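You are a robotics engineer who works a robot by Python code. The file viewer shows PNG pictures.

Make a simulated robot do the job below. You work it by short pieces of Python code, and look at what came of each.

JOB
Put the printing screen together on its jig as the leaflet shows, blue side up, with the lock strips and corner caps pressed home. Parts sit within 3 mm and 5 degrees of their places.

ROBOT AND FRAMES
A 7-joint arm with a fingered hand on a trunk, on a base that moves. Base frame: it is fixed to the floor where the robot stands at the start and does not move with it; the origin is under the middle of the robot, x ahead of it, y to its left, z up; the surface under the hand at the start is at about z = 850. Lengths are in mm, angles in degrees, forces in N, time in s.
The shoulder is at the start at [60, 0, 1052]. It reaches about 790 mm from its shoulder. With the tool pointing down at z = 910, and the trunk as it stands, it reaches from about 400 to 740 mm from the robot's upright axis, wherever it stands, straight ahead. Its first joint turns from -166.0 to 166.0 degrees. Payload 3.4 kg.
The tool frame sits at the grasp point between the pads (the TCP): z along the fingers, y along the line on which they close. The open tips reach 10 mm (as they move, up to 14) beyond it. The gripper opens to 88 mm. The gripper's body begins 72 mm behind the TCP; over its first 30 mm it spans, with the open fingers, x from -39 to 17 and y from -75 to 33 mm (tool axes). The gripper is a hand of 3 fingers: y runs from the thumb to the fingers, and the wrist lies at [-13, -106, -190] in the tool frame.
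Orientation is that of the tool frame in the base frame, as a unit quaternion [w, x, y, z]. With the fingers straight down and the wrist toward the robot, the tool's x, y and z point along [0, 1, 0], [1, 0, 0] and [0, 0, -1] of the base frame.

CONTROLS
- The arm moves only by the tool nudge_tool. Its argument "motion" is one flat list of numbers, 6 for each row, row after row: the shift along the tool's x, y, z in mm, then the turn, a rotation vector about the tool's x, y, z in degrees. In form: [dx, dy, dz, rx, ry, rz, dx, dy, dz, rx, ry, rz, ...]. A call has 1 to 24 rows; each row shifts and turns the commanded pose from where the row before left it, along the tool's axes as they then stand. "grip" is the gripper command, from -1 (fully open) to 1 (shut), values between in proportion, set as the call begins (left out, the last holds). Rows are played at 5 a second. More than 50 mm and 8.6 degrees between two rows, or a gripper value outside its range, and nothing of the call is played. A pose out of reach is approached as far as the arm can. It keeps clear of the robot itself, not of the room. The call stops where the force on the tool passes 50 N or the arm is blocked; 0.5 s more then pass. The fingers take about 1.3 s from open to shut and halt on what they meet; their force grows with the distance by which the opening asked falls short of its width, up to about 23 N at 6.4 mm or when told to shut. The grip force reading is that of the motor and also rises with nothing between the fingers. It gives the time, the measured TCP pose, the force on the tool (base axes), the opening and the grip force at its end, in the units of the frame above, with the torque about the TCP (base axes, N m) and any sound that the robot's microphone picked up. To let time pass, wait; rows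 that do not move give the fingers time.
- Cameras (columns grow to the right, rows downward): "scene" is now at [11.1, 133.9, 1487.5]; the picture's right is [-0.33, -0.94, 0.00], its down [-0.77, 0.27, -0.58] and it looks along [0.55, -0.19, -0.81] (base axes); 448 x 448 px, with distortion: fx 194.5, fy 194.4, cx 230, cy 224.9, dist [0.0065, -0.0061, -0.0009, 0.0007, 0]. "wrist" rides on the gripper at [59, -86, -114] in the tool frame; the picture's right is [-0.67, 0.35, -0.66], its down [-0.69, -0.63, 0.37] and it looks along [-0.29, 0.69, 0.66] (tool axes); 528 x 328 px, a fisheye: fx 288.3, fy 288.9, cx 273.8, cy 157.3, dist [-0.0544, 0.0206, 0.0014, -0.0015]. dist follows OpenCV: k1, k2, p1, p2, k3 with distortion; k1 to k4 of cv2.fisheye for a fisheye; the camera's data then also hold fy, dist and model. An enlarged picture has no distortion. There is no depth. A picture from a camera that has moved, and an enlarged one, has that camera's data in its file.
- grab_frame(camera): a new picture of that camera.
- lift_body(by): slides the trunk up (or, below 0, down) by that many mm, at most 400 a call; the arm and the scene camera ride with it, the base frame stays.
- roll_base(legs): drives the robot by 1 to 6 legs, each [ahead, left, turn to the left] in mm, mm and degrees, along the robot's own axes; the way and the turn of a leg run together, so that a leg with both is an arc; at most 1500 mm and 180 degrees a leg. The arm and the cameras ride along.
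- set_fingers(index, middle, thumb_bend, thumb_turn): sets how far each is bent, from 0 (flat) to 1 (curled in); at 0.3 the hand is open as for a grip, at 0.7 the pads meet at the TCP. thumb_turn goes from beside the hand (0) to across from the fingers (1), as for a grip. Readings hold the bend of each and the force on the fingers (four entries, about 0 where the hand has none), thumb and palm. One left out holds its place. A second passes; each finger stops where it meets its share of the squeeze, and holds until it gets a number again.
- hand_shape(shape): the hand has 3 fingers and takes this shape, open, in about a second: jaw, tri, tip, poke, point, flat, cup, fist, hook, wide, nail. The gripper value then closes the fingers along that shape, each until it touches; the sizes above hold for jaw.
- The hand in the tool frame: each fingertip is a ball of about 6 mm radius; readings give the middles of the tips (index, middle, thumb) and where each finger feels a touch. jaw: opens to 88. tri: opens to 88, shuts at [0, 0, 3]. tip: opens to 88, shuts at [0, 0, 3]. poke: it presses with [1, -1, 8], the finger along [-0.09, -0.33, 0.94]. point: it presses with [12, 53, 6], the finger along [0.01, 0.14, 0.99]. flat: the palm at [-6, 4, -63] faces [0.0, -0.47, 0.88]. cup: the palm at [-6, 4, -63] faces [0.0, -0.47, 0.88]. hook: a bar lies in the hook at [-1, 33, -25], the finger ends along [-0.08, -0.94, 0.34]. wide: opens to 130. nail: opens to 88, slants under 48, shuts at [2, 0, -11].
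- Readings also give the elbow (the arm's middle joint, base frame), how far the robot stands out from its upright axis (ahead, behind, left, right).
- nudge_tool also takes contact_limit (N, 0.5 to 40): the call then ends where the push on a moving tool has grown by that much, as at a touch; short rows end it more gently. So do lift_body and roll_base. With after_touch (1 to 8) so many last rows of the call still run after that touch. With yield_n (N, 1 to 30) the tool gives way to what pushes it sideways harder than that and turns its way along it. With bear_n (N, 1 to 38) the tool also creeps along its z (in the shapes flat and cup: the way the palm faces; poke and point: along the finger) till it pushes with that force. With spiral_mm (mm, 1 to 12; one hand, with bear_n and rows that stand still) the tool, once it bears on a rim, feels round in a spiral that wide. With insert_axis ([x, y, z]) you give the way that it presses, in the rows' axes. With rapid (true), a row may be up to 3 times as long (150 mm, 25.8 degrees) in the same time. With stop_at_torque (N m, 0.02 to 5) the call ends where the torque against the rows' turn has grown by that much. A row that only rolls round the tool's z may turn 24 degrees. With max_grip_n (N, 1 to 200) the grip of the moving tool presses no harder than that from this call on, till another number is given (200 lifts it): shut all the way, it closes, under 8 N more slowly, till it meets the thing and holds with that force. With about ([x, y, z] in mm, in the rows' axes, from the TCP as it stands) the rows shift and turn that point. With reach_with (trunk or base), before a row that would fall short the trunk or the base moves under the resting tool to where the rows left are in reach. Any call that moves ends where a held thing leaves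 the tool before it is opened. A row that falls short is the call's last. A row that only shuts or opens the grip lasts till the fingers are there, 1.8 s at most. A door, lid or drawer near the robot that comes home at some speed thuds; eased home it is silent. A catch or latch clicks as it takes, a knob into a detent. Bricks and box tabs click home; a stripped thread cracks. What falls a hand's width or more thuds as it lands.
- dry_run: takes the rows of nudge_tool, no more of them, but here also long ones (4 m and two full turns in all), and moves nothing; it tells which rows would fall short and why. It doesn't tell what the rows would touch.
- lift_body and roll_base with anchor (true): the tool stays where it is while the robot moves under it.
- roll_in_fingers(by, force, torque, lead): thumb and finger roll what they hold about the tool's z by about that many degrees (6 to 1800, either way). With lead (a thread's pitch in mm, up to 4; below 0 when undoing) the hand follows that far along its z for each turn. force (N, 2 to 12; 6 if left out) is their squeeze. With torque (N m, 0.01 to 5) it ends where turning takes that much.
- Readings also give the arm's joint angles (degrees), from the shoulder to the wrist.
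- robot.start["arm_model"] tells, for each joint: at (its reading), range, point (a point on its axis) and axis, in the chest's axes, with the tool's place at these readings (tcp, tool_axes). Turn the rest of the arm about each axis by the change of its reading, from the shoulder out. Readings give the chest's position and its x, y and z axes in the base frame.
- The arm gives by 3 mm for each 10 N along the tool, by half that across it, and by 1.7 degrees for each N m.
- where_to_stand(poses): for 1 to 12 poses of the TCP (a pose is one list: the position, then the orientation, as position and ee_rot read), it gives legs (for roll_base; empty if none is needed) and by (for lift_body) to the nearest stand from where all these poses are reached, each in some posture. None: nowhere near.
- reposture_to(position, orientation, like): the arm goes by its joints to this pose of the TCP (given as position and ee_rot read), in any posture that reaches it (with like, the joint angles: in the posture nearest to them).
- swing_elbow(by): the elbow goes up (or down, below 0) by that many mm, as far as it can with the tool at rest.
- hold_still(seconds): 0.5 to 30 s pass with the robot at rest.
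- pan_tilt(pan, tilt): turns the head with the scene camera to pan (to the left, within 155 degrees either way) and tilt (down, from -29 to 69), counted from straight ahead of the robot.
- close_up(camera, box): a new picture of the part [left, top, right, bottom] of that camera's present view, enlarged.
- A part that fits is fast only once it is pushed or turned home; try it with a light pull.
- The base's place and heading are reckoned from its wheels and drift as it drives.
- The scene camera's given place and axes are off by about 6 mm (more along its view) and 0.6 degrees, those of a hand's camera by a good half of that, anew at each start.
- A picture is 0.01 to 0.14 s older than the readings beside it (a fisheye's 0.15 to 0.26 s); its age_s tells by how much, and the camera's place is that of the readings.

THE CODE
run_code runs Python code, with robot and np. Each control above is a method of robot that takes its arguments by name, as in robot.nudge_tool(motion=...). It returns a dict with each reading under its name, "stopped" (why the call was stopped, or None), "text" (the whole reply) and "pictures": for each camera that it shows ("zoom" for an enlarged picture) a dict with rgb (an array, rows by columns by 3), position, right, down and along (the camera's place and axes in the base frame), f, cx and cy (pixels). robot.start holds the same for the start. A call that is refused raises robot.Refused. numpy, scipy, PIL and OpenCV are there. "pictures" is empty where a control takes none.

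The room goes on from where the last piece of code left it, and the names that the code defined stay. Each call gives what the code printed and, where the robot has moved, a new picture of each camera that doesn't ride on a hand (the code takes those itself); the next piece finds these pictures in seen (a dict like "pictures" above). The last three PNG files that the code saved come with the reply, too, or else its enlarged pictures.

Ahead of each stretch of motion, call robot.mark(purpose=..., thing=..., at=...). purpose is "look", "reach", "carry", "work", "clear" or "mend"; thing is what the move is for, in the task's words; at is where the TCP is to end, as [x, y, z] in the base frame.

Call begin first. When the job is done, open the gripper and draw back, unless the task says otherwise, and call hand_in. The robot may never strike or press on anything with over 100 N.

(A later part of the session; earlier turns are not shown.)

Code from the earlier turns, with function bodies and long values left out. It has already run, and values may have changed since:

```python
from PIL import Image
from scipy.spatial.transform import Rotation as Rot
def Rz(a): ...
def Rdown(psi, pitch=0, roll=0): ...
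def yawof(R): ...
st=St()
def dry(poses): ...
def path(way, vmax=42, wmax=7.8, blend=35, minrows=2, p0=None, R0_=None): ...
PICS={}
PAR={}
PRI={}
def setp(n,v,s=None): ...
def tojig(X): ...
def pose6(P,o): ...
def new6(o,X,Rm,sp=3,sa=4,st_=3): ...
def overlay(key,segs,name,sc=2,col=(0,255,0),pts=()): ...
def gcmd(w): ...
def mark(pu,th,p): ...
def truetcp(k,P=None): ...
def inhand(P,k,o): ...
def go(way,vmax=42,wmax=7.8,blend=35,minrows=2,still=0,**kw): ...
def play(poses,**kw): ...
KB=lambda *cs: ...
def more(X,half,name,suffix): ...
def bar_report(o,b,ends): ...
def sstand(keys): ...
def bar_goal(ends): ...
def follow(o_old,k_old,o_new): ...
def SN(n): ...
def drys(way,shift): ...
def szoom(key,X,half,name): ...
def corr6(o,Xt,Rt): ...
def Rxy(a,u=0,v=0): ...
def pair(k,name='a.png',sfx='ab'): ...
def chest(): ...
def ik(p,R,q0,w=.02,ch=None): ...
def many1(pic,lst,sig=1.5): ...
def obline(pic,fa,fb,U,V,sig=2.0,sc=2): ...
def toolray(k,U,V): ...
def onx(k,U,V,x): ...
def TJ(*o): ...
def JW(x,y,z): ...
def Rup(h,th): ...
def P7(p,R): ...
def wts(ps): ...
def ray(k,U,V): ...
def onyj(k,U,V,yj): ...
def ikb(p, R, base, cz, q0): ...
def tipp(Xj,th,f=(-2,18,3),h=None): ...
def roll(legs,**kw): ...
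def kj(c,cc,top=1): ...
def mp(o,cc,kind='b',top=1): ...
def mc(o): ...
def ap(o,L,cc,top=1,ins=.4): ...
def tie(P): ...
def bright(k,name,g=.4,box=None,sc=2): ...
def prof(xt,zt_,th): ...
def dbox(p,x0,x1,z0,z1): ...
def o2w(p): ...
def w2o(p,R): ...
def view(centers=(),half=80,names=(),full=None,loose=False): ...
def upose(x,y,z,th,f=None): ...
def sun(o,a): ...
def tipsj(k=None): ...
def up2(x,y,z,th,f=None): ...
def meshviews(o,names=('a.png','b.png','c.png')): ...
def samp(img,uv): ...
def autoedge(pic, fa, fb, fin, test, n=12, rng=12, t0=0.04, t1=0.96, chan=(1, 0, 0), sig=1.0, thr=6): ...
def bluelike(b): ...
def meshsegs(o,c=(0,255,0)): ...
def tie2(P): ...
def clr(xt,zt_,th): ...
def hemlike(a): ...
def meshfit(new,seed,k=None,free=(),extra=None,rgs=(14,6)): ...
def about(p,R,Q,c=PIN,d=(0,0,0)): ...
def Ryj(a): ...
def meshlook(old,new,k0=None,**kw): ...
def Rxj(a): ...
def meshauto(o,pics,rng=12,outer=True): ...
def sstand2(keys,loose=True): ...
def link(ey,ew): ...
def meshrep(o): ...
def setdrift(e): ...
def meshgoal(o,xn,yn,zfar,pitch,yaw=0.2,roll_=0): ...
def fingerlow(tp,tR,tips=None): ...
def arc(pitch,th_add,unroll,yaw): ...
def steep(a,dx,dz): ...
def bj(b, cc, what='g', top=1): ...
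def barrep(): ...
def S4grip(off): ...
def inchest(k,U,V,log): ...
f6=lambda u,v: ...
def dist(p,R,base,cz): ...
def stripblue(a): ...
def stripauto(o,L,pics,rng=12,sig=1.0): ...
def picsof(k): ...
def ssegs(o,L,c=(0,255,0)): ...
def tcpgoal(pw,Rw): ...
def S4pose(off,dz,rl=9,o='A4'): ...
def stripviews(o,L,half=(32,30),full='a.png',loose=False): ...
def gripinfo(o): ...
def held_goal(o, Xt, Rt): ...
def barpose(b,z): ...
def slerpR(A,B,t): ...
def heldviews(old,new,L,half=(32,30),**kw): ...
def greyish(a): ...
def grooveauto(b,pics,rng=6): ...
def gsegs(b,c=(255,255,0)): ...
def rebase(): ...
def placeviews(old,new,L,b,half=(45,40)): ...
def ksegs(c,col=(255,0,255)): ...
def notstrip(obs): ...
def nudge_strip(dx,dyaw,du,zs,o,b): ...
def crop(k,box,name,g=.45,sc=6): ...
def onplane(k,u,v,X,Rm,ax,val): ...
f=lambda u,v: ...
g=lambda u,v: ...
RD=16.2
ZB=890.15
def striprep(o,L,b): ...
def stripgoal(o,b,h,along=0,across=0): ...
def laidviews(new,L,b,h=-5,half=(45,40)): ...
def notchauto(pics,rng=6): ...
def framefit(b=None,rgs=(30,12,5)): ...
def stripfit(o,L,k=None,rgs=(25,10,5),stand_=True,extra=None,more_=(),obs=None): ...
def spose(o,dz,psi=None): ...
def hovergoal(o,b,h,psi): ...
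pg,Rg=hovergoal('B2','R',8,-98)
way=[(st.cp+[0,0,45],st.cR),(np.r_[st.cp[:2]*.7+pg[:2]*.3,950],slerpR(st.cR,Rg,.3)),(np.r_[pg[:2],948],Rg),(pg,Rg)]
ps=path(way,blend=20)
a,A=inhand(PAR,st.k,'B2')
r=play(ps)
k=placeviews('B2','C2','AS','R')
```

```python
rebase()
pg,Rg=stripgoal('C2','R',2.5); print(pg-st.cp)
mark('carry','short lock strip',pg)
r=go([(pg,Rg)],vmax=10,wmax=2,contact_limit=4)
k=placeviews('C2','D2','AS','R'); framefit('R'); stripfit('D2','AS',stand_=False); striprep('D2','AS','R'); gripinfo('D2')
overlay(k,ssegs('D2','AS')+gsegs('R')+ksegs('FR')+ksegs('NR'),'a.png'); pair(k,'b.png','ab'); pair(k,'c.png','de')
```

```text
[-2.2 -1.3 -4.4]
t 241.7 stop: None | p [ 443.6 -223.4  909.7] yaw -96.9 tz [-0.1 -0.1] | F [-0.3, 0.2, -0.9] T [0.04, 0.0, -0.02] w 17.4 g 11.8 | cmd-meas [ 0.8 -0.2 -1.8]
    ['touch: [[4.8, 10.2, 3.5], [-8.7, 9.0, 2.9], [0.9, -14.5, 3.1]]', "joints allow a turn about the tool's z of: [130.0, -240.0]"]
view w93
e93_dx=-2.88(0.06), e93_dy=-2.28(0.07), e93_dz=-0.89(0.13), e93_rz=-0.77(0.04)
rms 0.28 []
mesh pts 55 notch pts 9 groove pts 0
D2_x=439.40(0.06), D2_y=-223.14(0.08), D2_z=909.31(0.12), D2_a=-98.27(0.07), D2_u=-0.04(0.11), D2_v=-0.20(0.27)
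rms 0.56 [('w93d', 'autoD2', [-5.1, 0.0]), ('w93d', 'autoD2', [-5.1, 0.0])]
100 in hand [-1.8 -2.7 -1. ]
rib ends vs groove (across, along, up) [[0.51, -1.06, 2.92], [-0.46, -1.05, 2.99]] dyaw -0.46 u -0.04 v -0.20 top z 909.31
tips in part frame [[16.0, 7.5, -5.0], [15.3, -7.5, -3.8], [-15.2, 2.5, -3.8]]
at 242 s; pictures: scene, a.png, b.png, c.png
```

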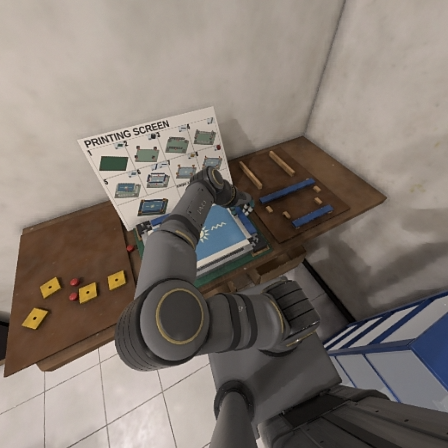

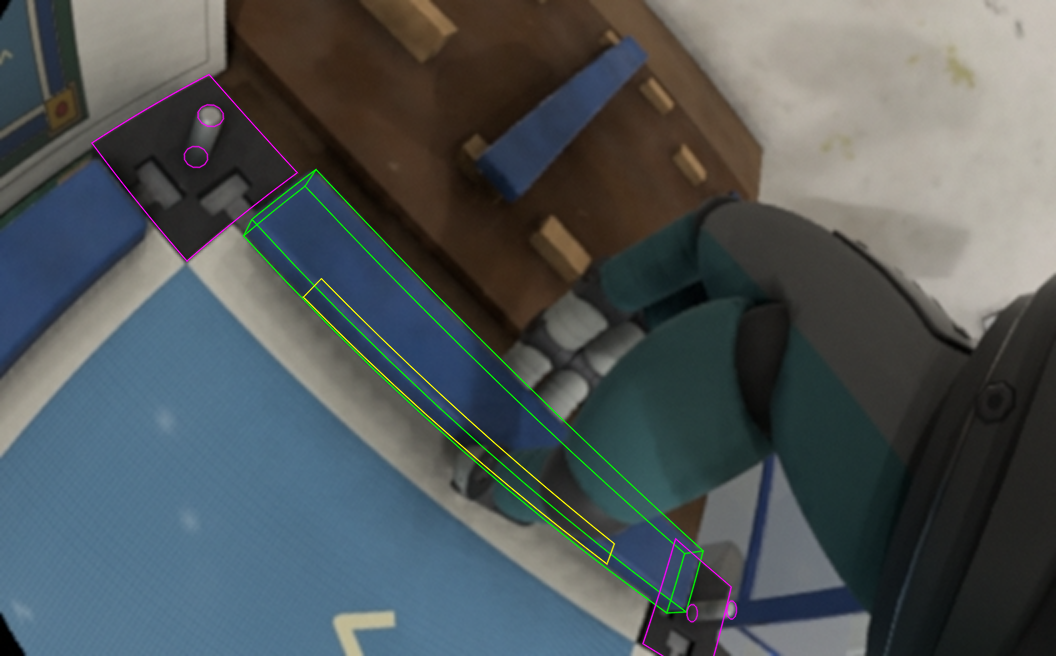

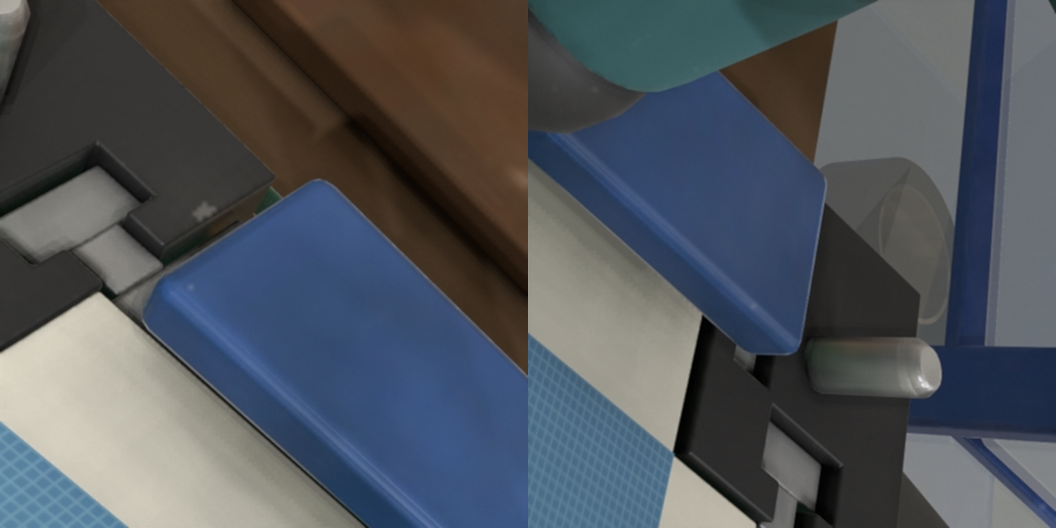

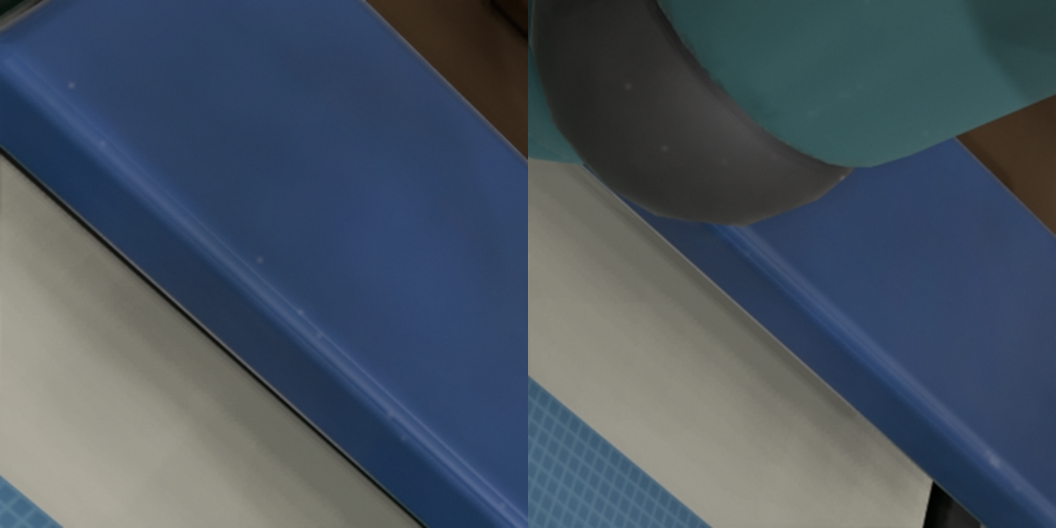

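```python
rebase()
p1,R1=stripgoal('D2','R',1.5); p2,R2=stripgoal('D2','R',-3.5); print(p1-st.cp)
mark('carry','short lock strip',p2)
r=play([(p1,R1)]+[(p1+(p2-p1)*t,R1) for t in (.25,.5,.75,1)],contact_limit=4)
k=placeviews('D2','E2','AS','R'); framefit(None); stripfit('E2','AS',stand_=False); striprep('E2','AS','R'); gripinfo('E2'); print(r['finger forces'])
overlay(k,ssegs('E2','AS')+gsegs('R')+ksegs('FR')+ksegs('NR'),'a.png'); pair(k,'b.png','ab')
```

```text
[ 1.1 -0.2 -1.5]
t 243.0 stop: None | p [ 445.4 -224.5  903.3] yaw -96.4 tz [0.  0.2] | F [0.1, 0.8, -0.8] T [-0.01, 0.02, -0.03] w 17.4 g 11.7 | cmd-meas [-0.9  0.8 -1.5]
    ['touch: [[5.4, 9.6, 2.8], [-8.7, 8.9, 3.7], [-0.2, -14.0, 3.3]]', "joints allow a turn about the tool's z of: [130.0, -290.0]"]
view w94
e94_dx=-3.11(0.08), e94_dy=-2.31(0.06), e94_dz=0.17(0.12), e94_rz=-0.36(0.03)
rms 0.26 []
mesh pts 52 notch pts 9 groove pts 0
E2_x=440.65(0.07), E2_y=-224.10(0.07), E2_z=904.29(0.11), E2_a=-97.39(0.08), E2_u=-1.24(0.12), E2_v=0.45(0.23)
rms 0.56 [('w94d', 'autoE2', [-2.8, 0.0]), ('w94d', 'autoE2', [-3.0, 0.0]), ('w94d', 'autoE2', [-3.0, 0.0]), ('w94d', 'autoE2', [-3.0, 0.0])]
105 in hand [-1.8 -2.5 -0.8]
rib ends vs groove (across, along, up) [[0.17, -0.04, -3.38], [1.08, -0.0, -0.74]] dyaw 0.42 u -1.24 v 0.45 top z 904.29
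tips in part frame [[15.8, 7.6, -4.6], [15.1, -7.5, -3.7], [-15.3, 2.5, -3.6]]
[8.1, 3.5, 0.0, 0.0, 12.1, 0.1]
at 243 s; pictures: scene, a.png, b.png
```

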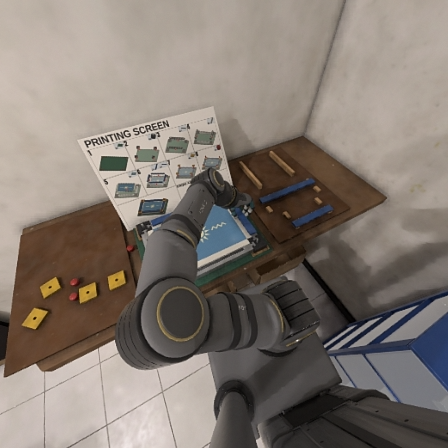

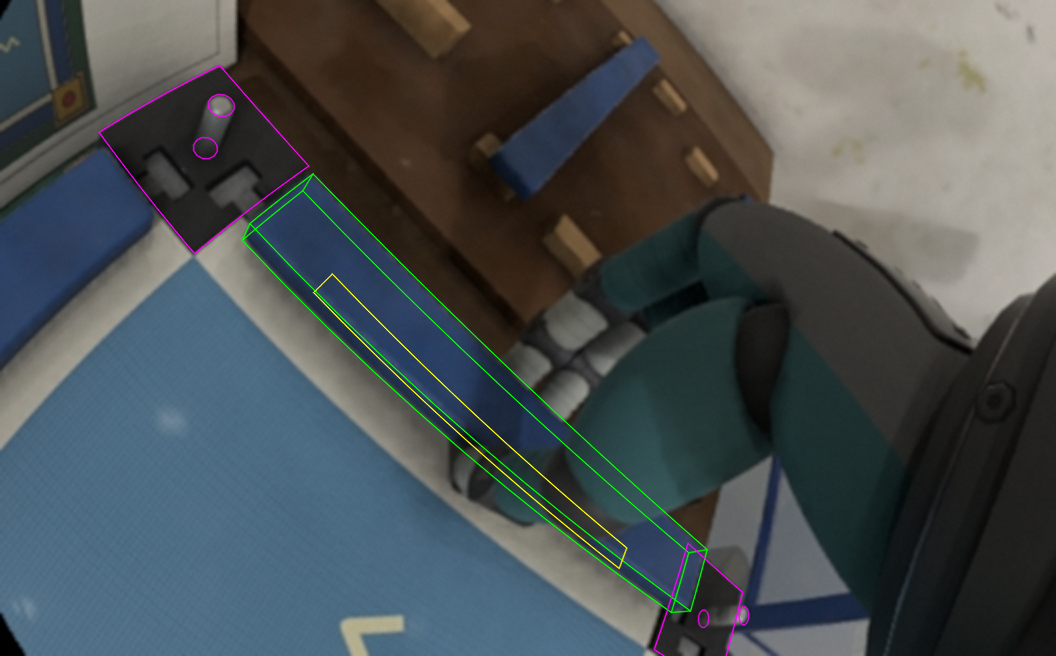

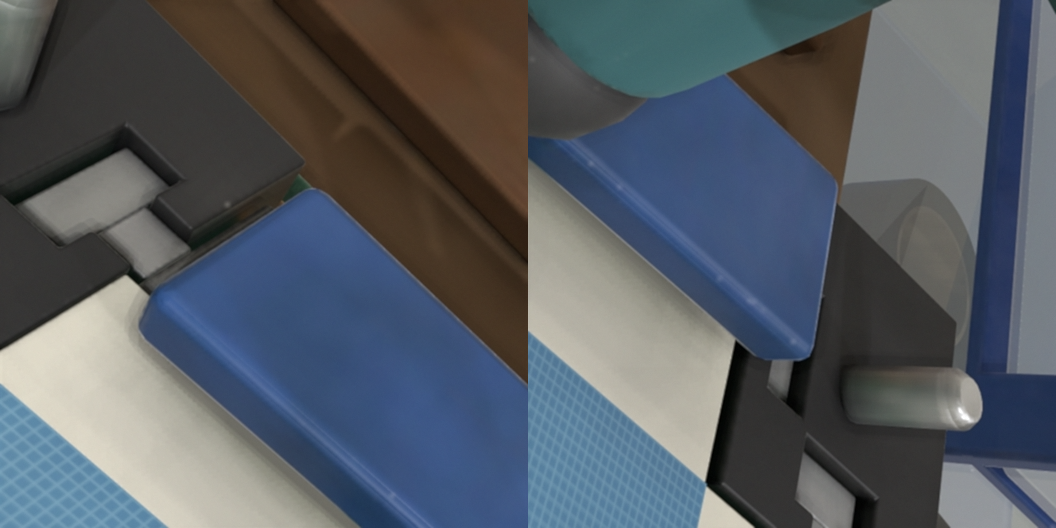

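```python
rebase()
Xb,Rb=barpose('R',ZB)
p1=st.cp+Rb@[-0.8,0,0]; R1=Rz(-0.5)@st.cR
r=play([(p1,R1),(p1+[0,0,-.8],R1)],contact_limit=4)
k=placeviews('E2','F2','AS','R'); framefit(None); stripfit('F2','AS',stand_=False); striprep('F2','AS','R'); gripinfo('F2'); print(r['finger forces'])
pair(k,'b.png','ab')
```

```text
t 243.6 stop: None | p [ 444.1 -222.8  902.3] yaw -97.0 tz [0.  0.2] | F [0.3, -0.5, 1.9] T [0.01, 0.0, 0.01] w 17.4 g 11.8 | cmd-meas [ 0.8 -0.7  0.4]
    ['touch: [[5.3, 9.9, 3.6], [-8.7, 10.5, 2.8], [-0.2, -16.3, 3.2]]', "joints allow a turn about the tool's z of: [130.0, -290.0]"]
view w95
e95_dx=-1.62(0.06), e95_dy=-2.59(0.06), e95_dz=-0.68(0.12), e95_rz=-0.11(0.03)
rms 0.28 []
mesh pts 54 notch pts 9 groove pts 0
F2_x=441.11(0.06), F2_y=-223.64(0.07), F2_z=902.70(0.11), F2_a=-97.53(0.07), F2_u=-0.46(0.11), F2_v=0.12(0.22)
rms 0.57 [('w95d', 'autoF2', [-3.4, 0.0]), ('w95d', 'autoF2', [-3.9, 0.0]), ('w95d', 'autoF2', [-3.9, 0.0]), ('w95d', 'autoF2', [-3.6, 0.0])]
104 in hand [-2.  -2.5 -0.8]
rib ends vs groove (across, along, up) [[-0.11, 0.59, -4.14], [0.51, 0.6, -3.17]] dyaw 0.29 u -0.46 v 0.12 top z 902.70
tips in part frame [[15.8, 7.6, -4.7], [16.4, -6.5, -4.5], [-15.9, 1.5, -3.1]]
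[8.5, 4.0, 0.0, 0.0, 15.3, 0.0]
at 244 s; pictures: scene, a.png, b.png
```

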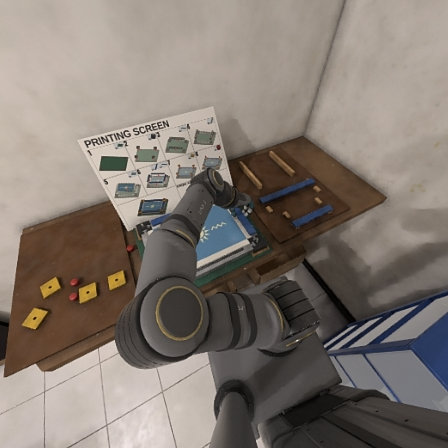

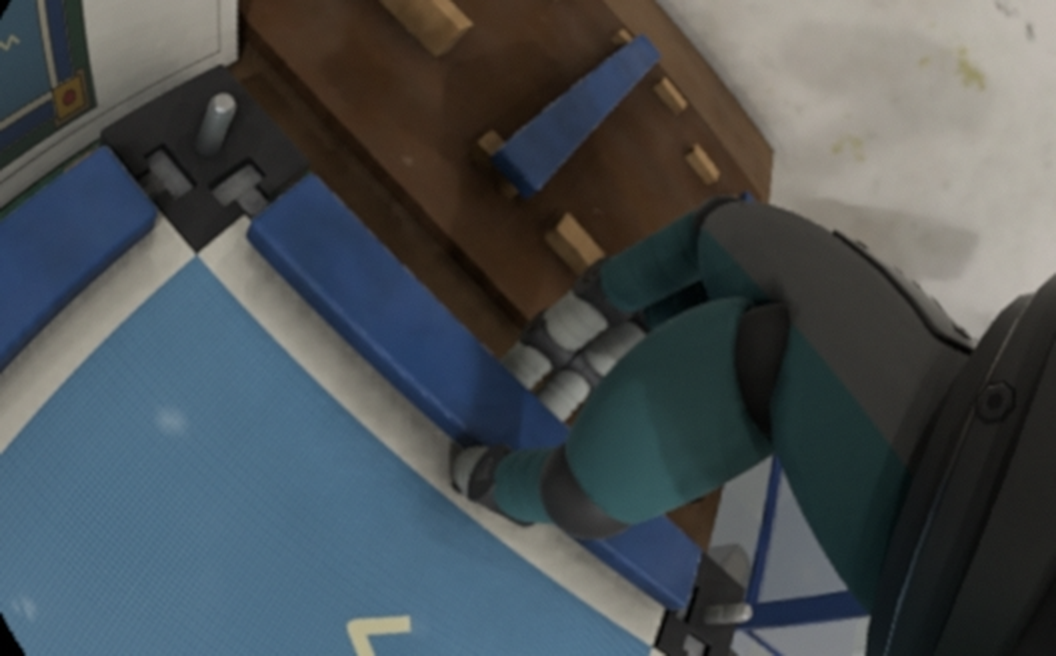

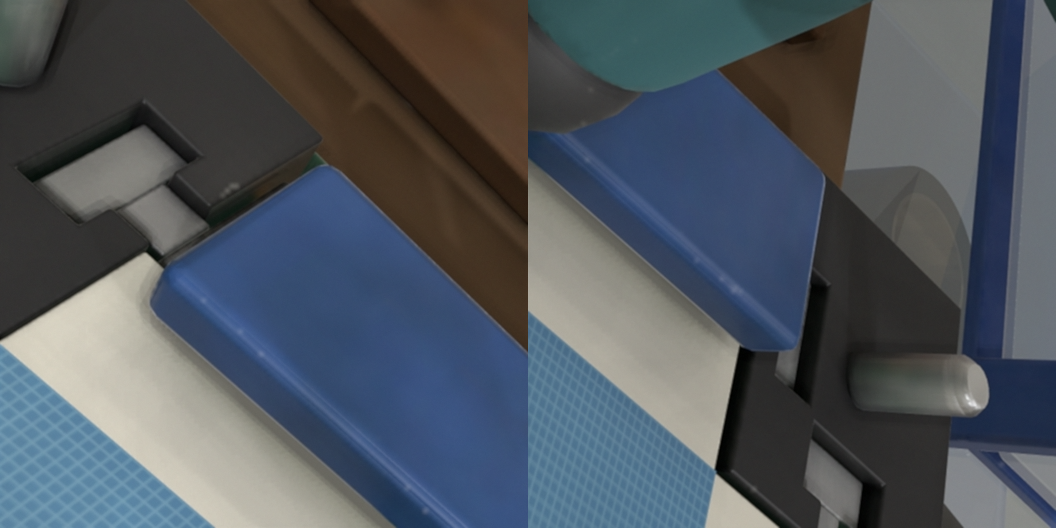

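```python
def presshome(o,thing,force=20):
    rebase(); X,Rm=pose6(PAR,o); top=X[2]; R=st.cR.copy(); p0=st.cp.copy()
    mark('work',thing,p0)
    play([(p0+[0,0,1.5],R)],grip=gcmd(33))
    c,_=w2o(X,Rm); c=c-R@[-2,-3,0]
    go([(np.r_[p0[:2],top+14],R),(np.r_[c[:2],top+19],R)],vmax=12,blend=3)
    play([(st.cp,R)],grip=1,max_grip_n=12)
    p=np.r_[c[:2],top+12]; play([(p,R)],contact_limit=5)
    return play([(st.cp,R)]*6,bear_n=force)
print(st.k,st.last['time'])
r=presshome('F2','short lock strip'); print(r['finger forces'],r['touch'])
k=laidviews('G2','AS','R',h=-6)
```

```text
w95 243.6
t 244.4 stop: None | p [ 444.3 -223.7  903.7] yaw -97.0 tz [0.  0.2] | F [-0.3, 0.0, -0.4] T [0.01, 0.01, 0.0] w 20.6 g 0.1 | cmd-meas [ 1.1 -0.2 -0.3]
    ["joints allow a turn about the tool's z of: [130.0, -240.0]"]
t 245.6 stop: None | p [ 445.  -223.8  922. ] yaw -97.0 tz [0.  0.2] | F [0.4, 0.1, 0.2] T [0.04, 0.01, -0.03] w 29.8 g 0.0 | cmd-meas [ 0.4 -0.6 -0.3]
    ["joints allow a turn about the tool's z of: [130.0, -250.0]"]
t 247.2 stop: None | p [ 445.1 -223.9  922. ] yaw -97.0 tz [0.  0.2] | F [0.8, -0.1, 0.1] T [0.01, 0.02, 0.01] w 0.0 g 11.9 | cmd-meas [ 0.3 -0.5 -0.3]
    ['mean force: [-0.08, -0.07, -0.24]', "joints allow a turn about the tool's z of: [130.0, -250.0]"]
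t 248.0 stop: None | p [ 444.5 -223.5  914.6] yaw -97.0 tz [0.  0.2] | F [0.2, 0.7, 0.3] T [0.0, 0.03, 0.0] w 0.0 g 12.3 | cmd-meas [ 0.9 -0.9  0.1]
    ["joints allow a turn about the tool's z of: [130.0, -250.0]"]
t 249.6 stop: None | p [ 443.7 -224.8  912. ] yaw -96.9 tz [0.  0.1] | F [-1.5, -2.7, 18.5] T [0.01, 0.07, 0.0] w 0.0 g 12.2 | cmd-meas [1.7 0.4 2.7]
    ['mean force: [-0.82, -1.09, 15.29]', 'touch: [-, [-6.0, 0.5, 6.0], -]', "joints allow a turn about the tool's z of: [130.0, -290.0]", 'heard: snap']
[0.0, 20.4, 0.0, 0.1, 0.0, 0.0] [None, [-6.0, 0.5, 6.0], None]
view w96
e96_dx=-1.64(0.05), e96_dy=-2.67(0.05), e96_dz=-1.82(0.09), e96_rz=-0.41(0.03)
rms 0.36 []
mesh pts 77 notch pts 21 groove pts 0
G2_x=440.72(0.08), G2_y=-223.60(0.08), G2_z=900.16(0.14), G2_a=-97.60(0.08), G2_u=-0.32(0.14), G2_v=0.57(0.27)
rms 0.45 [('w96a', 'autoG2', [2.8, 0.0]), ('w96c', 'autoG2', [-4.5, 0.0])]
92 in hand [-1.6 -3.3  9.5]
rib ends vs groove (across, along, up) [[-0.15, 0.24, -6.53], [0.32, 0.24, -5.86]] dyaw 0.22 u -0.32 v 0.57 top z 900.16
at 250 s; pictures: scene, a.png, b.png
```

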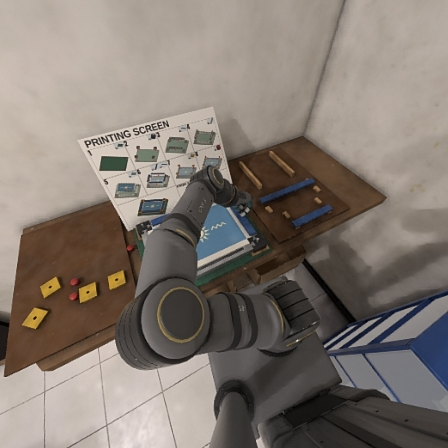

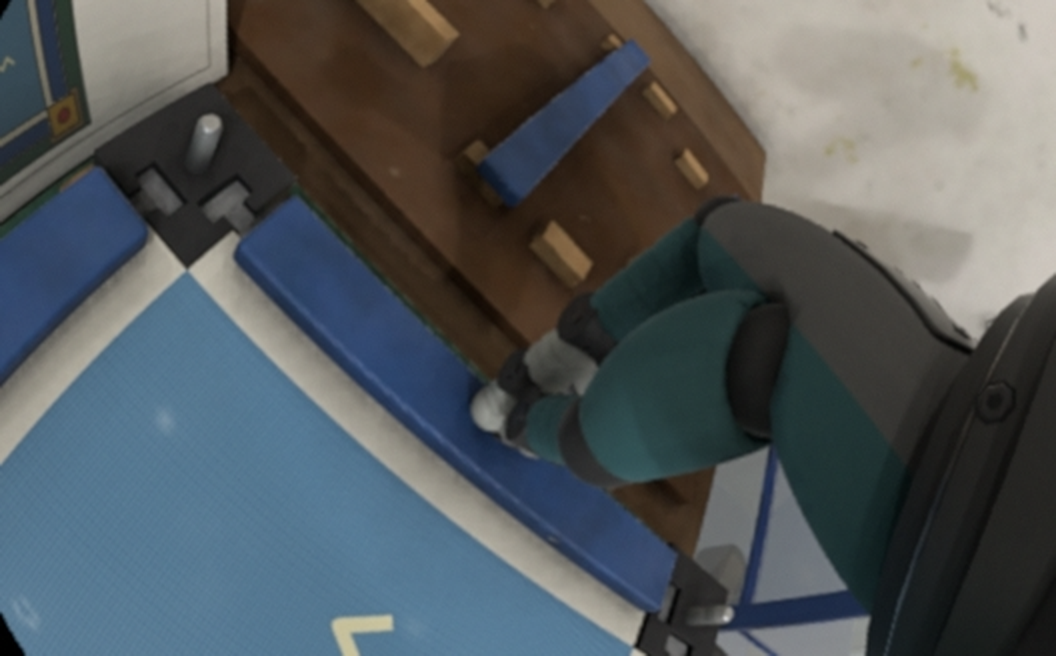

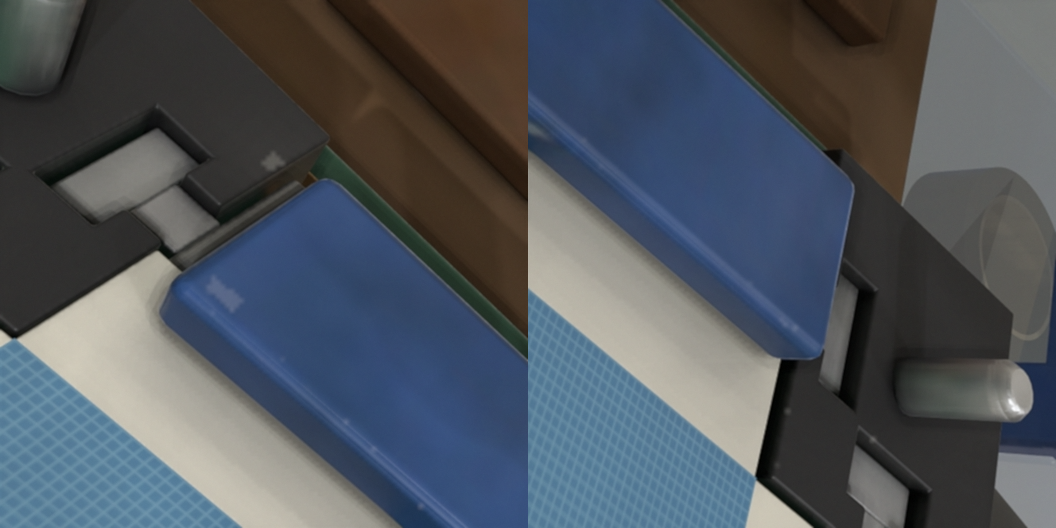

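```python
rebase(); st.cp[2]-=3.5
setp('A3_z',876.4,.5)
pg,Rg=w2o(*spose('A3',25))
up=st.cp+[0,0,42]
mark('clear','short lock strip',st.cp+[0,0,22])
play([(st.cp+[0,0,9],st.cR),(st.cp+[0,0,24],st.cR)])
ps=path([(up,st.cR),(np.r_[pg[:2],948],Rg),(pg,Rg)],blend=25); t=dry(ps); print(t)
if 'every row' in t:
    mark('reach','short lock strip',pg)
    r=play(ps,grip=gcmd(40)); print(r['joint angles'])
    for n in 'xyzauv': PRI['A3_'+n]=(PAR['A3_'+n],1.5 if n in 'xy' else .5)
    k=stripviews('A3','AS',half=(40,40)); stripfit('A3','AS'); gripinfo('A3'); overlay(k,ssegs('A3','AS')+ssegs('A1','AL'),'a.png'); pair(k,'b.png')
```

```text
t 250.6 stop: None | p [ 444.7 -225.4  928.6] yaw -96.9 tz [0.  0.2] | F [0.4, 0.0, -0.7] T [0.04, 0.0, -0.02] w 0.0 g 11.8 | cmd-meas [-0.2  0.8  1.6]
    ["joints allow a turn about the tool's z of: [130.0, -250.0]"]
every row is in reach
fingertips at the last pose, as now bent (base frame): [[312.0, -433.0, 899.0], [314.0, -448.0, 897.0], [312.0, -441.0, 900.0]]
t 254.4 stop: None | p [ 311.9 -439.2  900.6] yaw -7.7 tz [-0.1  0.2] | F [-0.2, 0.1, 0.3] T [0.01, 0.0, -0.01] w 37.1 g 0.1 | cmd-meas [1.1 0.4 3.8]
    ["joints allow a turn about the tool's z of: [40.0, -150.0]"]
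[34.5, 7.2, -29.0, 118.3, 50.0, 54.1, -101.2]
view w97
e97_dx=-3.09(1.16), e97_dy=-1.70(1.10), e97_dz=-0.81(0.50), A3_x=307.27(1.16), A3_y=-441.32(1.10), A3_z=876.48(0.48), A3_a=-8.08(0.13), A3_u=0.01(0.16), A3_v=-0.10(0.35)
rms 0.24 []
67 in hand [-1.3 -1.4 22.5]
tips in part frame [[26.5, 5.9, 20.2], [25.8, -7.8, 19.7], [-24.5, 1.4, 19.5]]
at 254 s; pictures: scene, a.png, b.png
```

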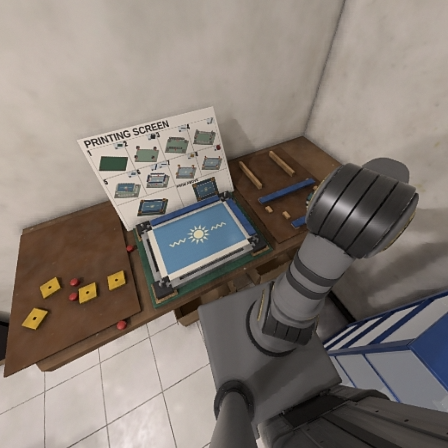

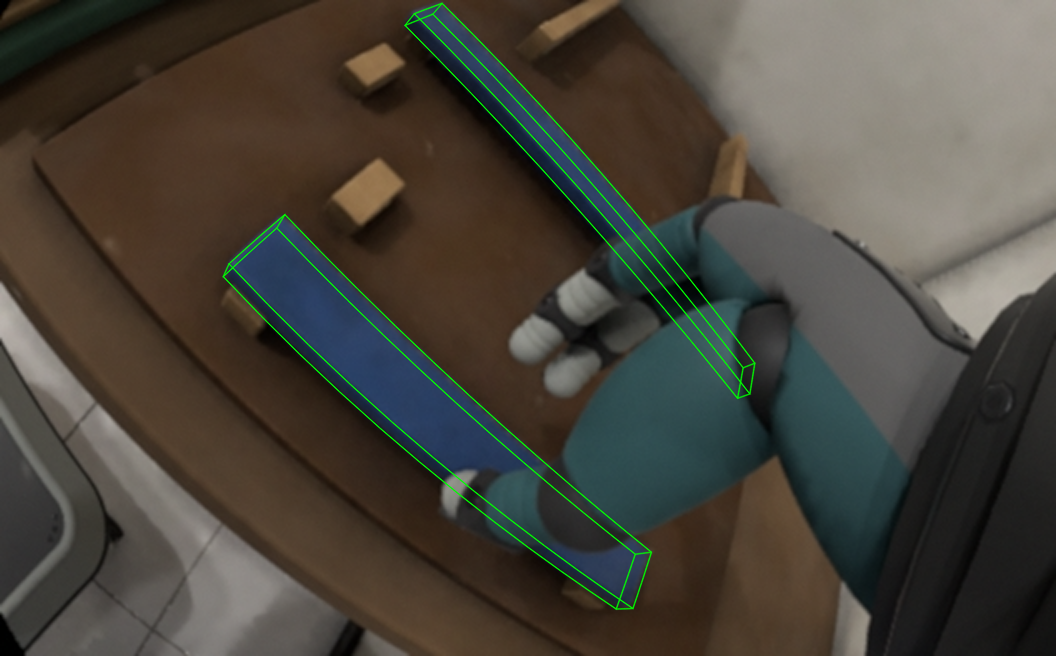

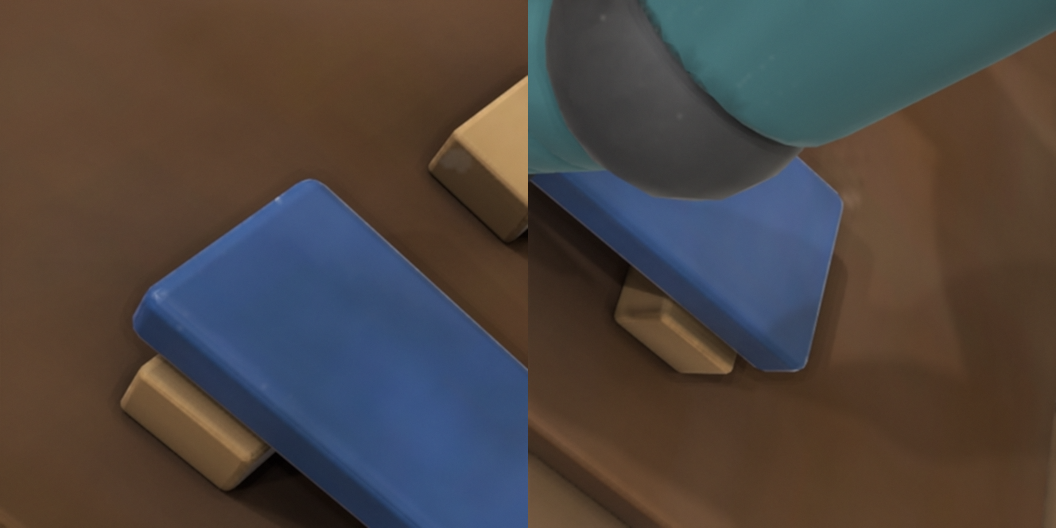

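```python
rebase(); GP=np.array([-1,-2.0,3.])
pg,Rg=w2o(*spose('A3',-2.6,psi=PAR['A3_a']+.5)); print(pg-st.cp)
mark('reach','short lock strip',pg)
r=go([(pg,Rg)],vmax=14,contact_limit=5)
if not r['stopped']:
    r=play([(st.cp,st.cR)],grip=1,max_grip_n=12); print(st.last['fingertips'],st.last['finger forces'])
    X,Rm=pose6(PAR,'A3'); new6('B3',X,Rm,sp=3,sa=3,st_=3)
    k=stripviews('B3','AS',half=(40,40)); stripfit('B3','AS',stand_=False); gripinfo('B3'); overlay(k,ssegs('B3','AS'),'a.png')
    print(PAR['B3_a']-yawof(truetcp(k)[1]))
    rebase()
    for psi in (-98,82):
        pg,Rg=hovergoal('B3','L',8,psi)
        way=[(st.cp+[0,0,50],st.cR),(np.r_[st.cp[:2]*.8+pg[:2]*.2,955],slerpR(st.cR,Rg,.2)),(np.r_[pg[:2],950],Rg),(pg,Rg)]
        print(psi,dry(path(way,blend=20)))
```

```text
[  0.5  -0.2 -22.2]
t 255.7 stop: None | p [ 311.6 -438.8  878.9] yaw -7.3 tz [-0.3 -0.2] | F [0.2, 0.8, -0.2] T [0.02, 0.0, -0.02] w 37.1 g 0.1 | cmd-meas [ 1.8 -0.1 -2. ]
    ["joints allow a turn about the tool's z of: [40.0, -150.0]"]
t 257.2 stop: None | p [ 311.6 -438.9  878.8] yaw -7.3 tz [-0.3 -0.2] | F [0.5, 0.5, -0.7] T [0.01, 0.01, 0.02] w 21.2 g 12.5 | cmd-meas [ 1.8 -0.  -1.9]
    ['mean force: [0.2, 0.11, -0.05]', 'touch: [[4.5, 11.8, 3.4], [-10.2, 12.3, 2.3], [-0.2, -12.3, 2.7]]', "joints allow a turn about the tool's z of: [40.0, -150.0]"]
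[[4.4, 16.1, 2.7], [-10.0, 16.0, 2.6], [-0.3, -16.7, 2.2]] [6.8, 3.4, 0.1, 0.0, 10.3, 0.0]
view w98
B3_x=307.52(0.11), B3_y=-442.19(0.08), B3_z=878.02(0.16), B3_a=-8.34(0.11), B3_u=0.30(0.15), B3_v=1.20(0.36)
rms 0.35 []
67 in hand [-1.3 -0.2  0.5]
tips in part frame [[16.2, 5.9, -2.0], [16.3, -8.5, -1.8], [-16.5, 0.8, -2.0]]
-0.6385406402578484
-98 every row is in reach
fingertips at the last pose, as now bent (base frame): [[489.0, 62.0, 913.0], [474.0, 64.0, 913.0], [488.0, 94.0, 913.0]]
82 every row is in reach
fingertips at the last pose, as now bent (base frame): [[480.0, 95.0, 912.0], [495.0, 94.0, 912.0], [482.0, 63.0, 913.0]]
at 257 s; pictures: scene, a.png
```

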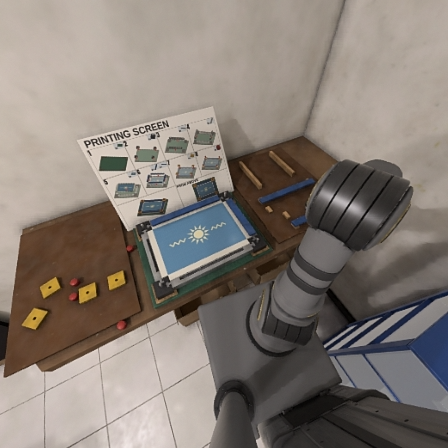

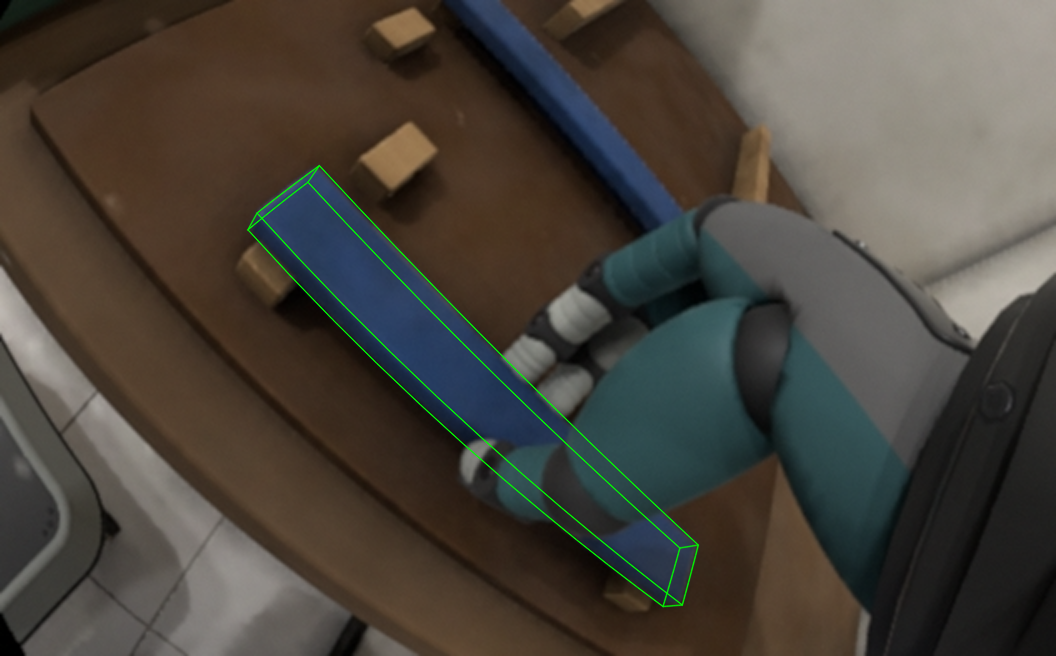

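```python
pg,Rg=hovergoal('B3','L',6,82)
way=[(st.cp+[0,0,50],st.cR),(np.r_[st.cp[:2]*.8+pg[:2]*.2,955],slerpR(st.cR,Rg,.2)),(np.r_[pg[:2],950],Rg),(pg,Rg)]
ps=path(way,blend=20); a,A=inhand(PAR,st.k,'B3')
for p,R in ps[:5]+ps[-4:]:
    X=o2w(p)+R@a; Rm=R@A
    print(tojig(X+Rm@[0,83,-16]).round(),tojig(X+Rm@[0,-83,-16]).round())
mark('carry','short lock strip',pg)
r=play(ps); print(len(ps),r['joint angles'])
k=placeviews('B3','C3','AS','L'); framefit('L'); stripfit('C3','AS',stand_=False); striprep('C3','AS','L'); gripinfo('C3')
overlay(k,ssegs('C3','AS')+gsegs('L')+ksegs('FL')+ksegs('NL'),'a.png'); pair(k,'b.png','ab'); pair(k,'c.png','de')
```

```text
[-102. -303.  876.] [-101. -469.  876.]
[-102. -300.  905.] [-100. -466.  904.]
[-103. -271.  921.] [ -87. -436.  920.]
[-105. -235.  930.] [ -71. -398.  929.]
[-107. -201.  938.] [ -55. -359.  937.]
[-91. 114. 934.] [ 74.  94. 934.]
[-85. 142. 932.] [ 81. 139. 932.]
[-83. 149. 910.] [ 83. 151. 910.]
[-83. 149. 896.] [ 83. 151. 896.]
t 261.4 stop: None | p [483.7  79.5 911.9] yaw 83.5 tz [0.6 0.9] | F [-0.3, -0.4, -1.1] T [0.0, 0.01, -0.04] w 21.3 g 12.4 | cmd-meas [-0.8 -1.6  0.9]
    ['touch: [[6.0, 12.3, 2.5], [-9.8, 12.6, 2.2], [-0.2, -12.1, 2.5]]', "joints allow a turn about the tool's z of: [50.0, -140.0]"]
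18 [-9.9, 9.0, 19.8, 113.5, 42.8, 51.7, -95.9]
view w99
e99_dx=0.04(0.08), e99_dy=-1.31(0.08), e99_dz=-0.80(0.17), e99_rz=-0.37(0.03)
rms 0.21 []
mesh pts 50 notch pts 8 groove pts 3
C3_x=485.18(0.08), C3_y=77.81(0.09), C3_z=910.90(0.14), C3_a=82.07(0.11), C3_u=-0.97(0.14), C3_v=-0.58(0.34)
rms 0.34 [('w99c', 'autoC3', [-3.7, 0.0])]
75 in hand [-1.6  0.   0.6]
rib ends vs groove (across, along, up) [[-3.2, 1.63, 5.58], [-3.57, 1.64, 3.52]] dyaw -0.17 u -0.97 v -0.58 top z 910.90
tips in part frame [[16.0, 6.3, -1.9], [16.1, -8.1, -1.9], [-16.7, 1.0, -1.7]]
at 261 s; pictures: scene, a.png, b.png, c.png
```

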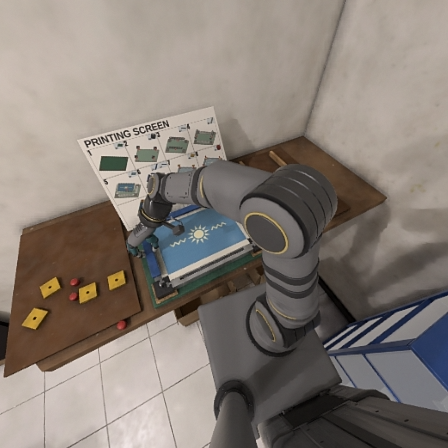

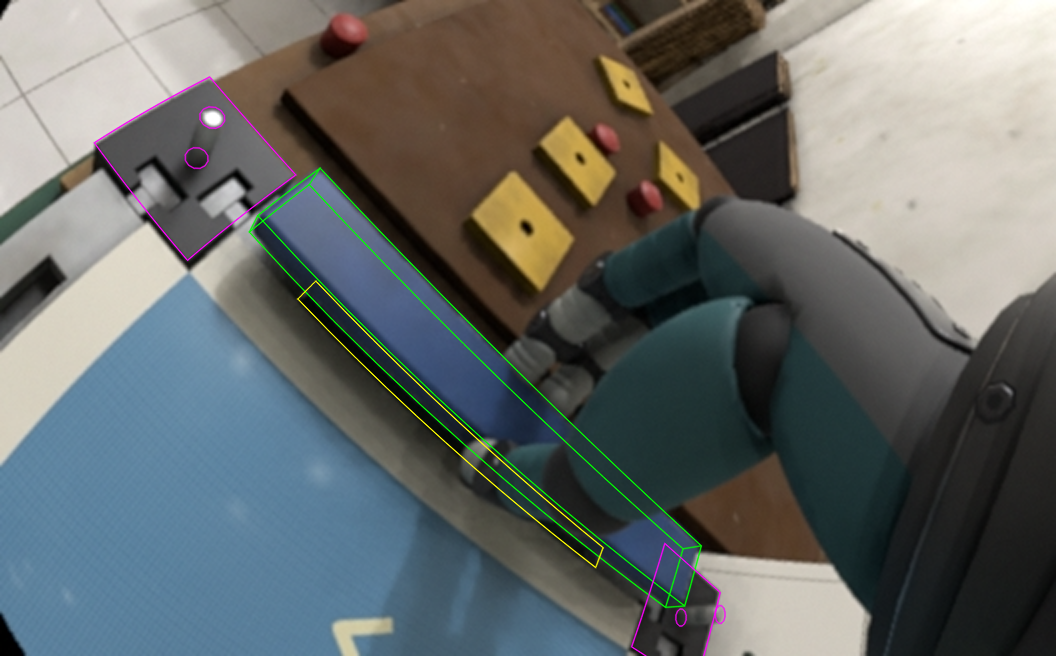

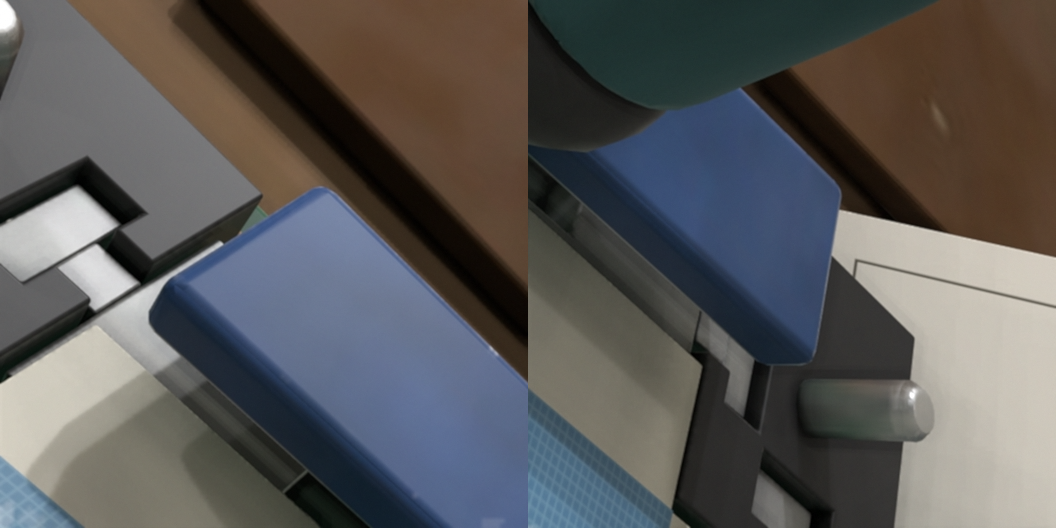

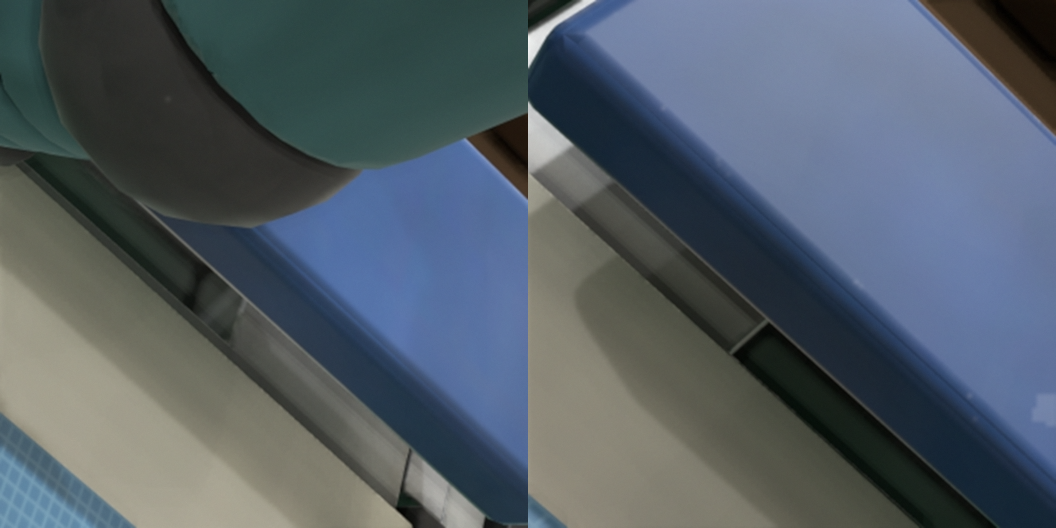

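```python
more((172,18),22,None,'g'); more((301,69),22,None,'h'); more((322,99),22,None,'i'); more((262,115),36,None,'j')
Image.fromarray(np.vstack([np.hstack([np.asarray(Image.fromarray(PICS['w99'+s]['rgb'].astype('uint8')).resize((528,528))) for s in row]) for row in ('gh','ij')])).save('c.png')
print([PICS['w99'+s]['rgb'].shape for s in 'ghij'])
rebase()
pg,Rg=stripgoal('C3','L',2.0); print(pg-st.cp)
mark('carry','short lock strip',pg)
r=go([(pg,Rg)],vmax=10,wmax=2,contact_limit=4)
k=placeviews('C3','D3','AS','L'); framefit('L'); stripfit('D3','AS',stand_=False); striprep('D3','AS','L'); gripinfo('D3')
overlay(k,ssegs('D3','AS')+gsegs('L')+ksegs('FL')+ksegs('NL'),'a.png'); pair(k,'b.png','ab')
```

```text
[(528, 528, 3), (528, 528, 3), (528, 528, 3), (528, 528, 3)]
[-1.8 -3.  -2.5]
t 262.2 stop: None | p [481.5  76.5 911.4] yaw 83.2 tz [-0.4  0.3] | F [-0.3, 0.2, 0.1] T [0.03, 0.0, 0.01] w 21.2 g 11.6 | cmd-meas [ 0.9  1.2 -2.4]
    ['touch: [[5.5, 11.7, 3.4], [-10.1, 11.7, 2.8], [-1.9, -12.1, 1.8]]', "joints allow a turn about the tool's z of: [50.0, -140.0]"]
view w100
e100_dx=0.28(0.08), e100_dy=-1.11(0.08), e100_dz=-0.61(0.15), e100_rz=-0.24(0.04)
rms 0.27 []
mesh pts 52 notch pts 9 groove pts 0
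D3_x=483.55(0.09), D3_y=74.14(0.09), D3_z=909.23(0.15), D3_a=82.41(0.12), D3_u=0.21(0.15), D3_v=0.31(0.38)
rms 0.37 [('w100c', 'autoD3', [-3.5, 0.0])]
72 in hand [-1.7 -0.1  0.5]
rib ends vs groove (across, along, up) [[0.55, 0.18, 2.66], [0.91, 0.18, 3.1]] dyaw 0.17 u 0.21 v 0.31 top z 909.23
tips in part frame [[14.7, 7.2, -2.7], [16.2, -8.1, -2.0], [-15.7, 1.2, -1.5]]
at 262 s; pictures: scene, c.png, a.png, b.png
```

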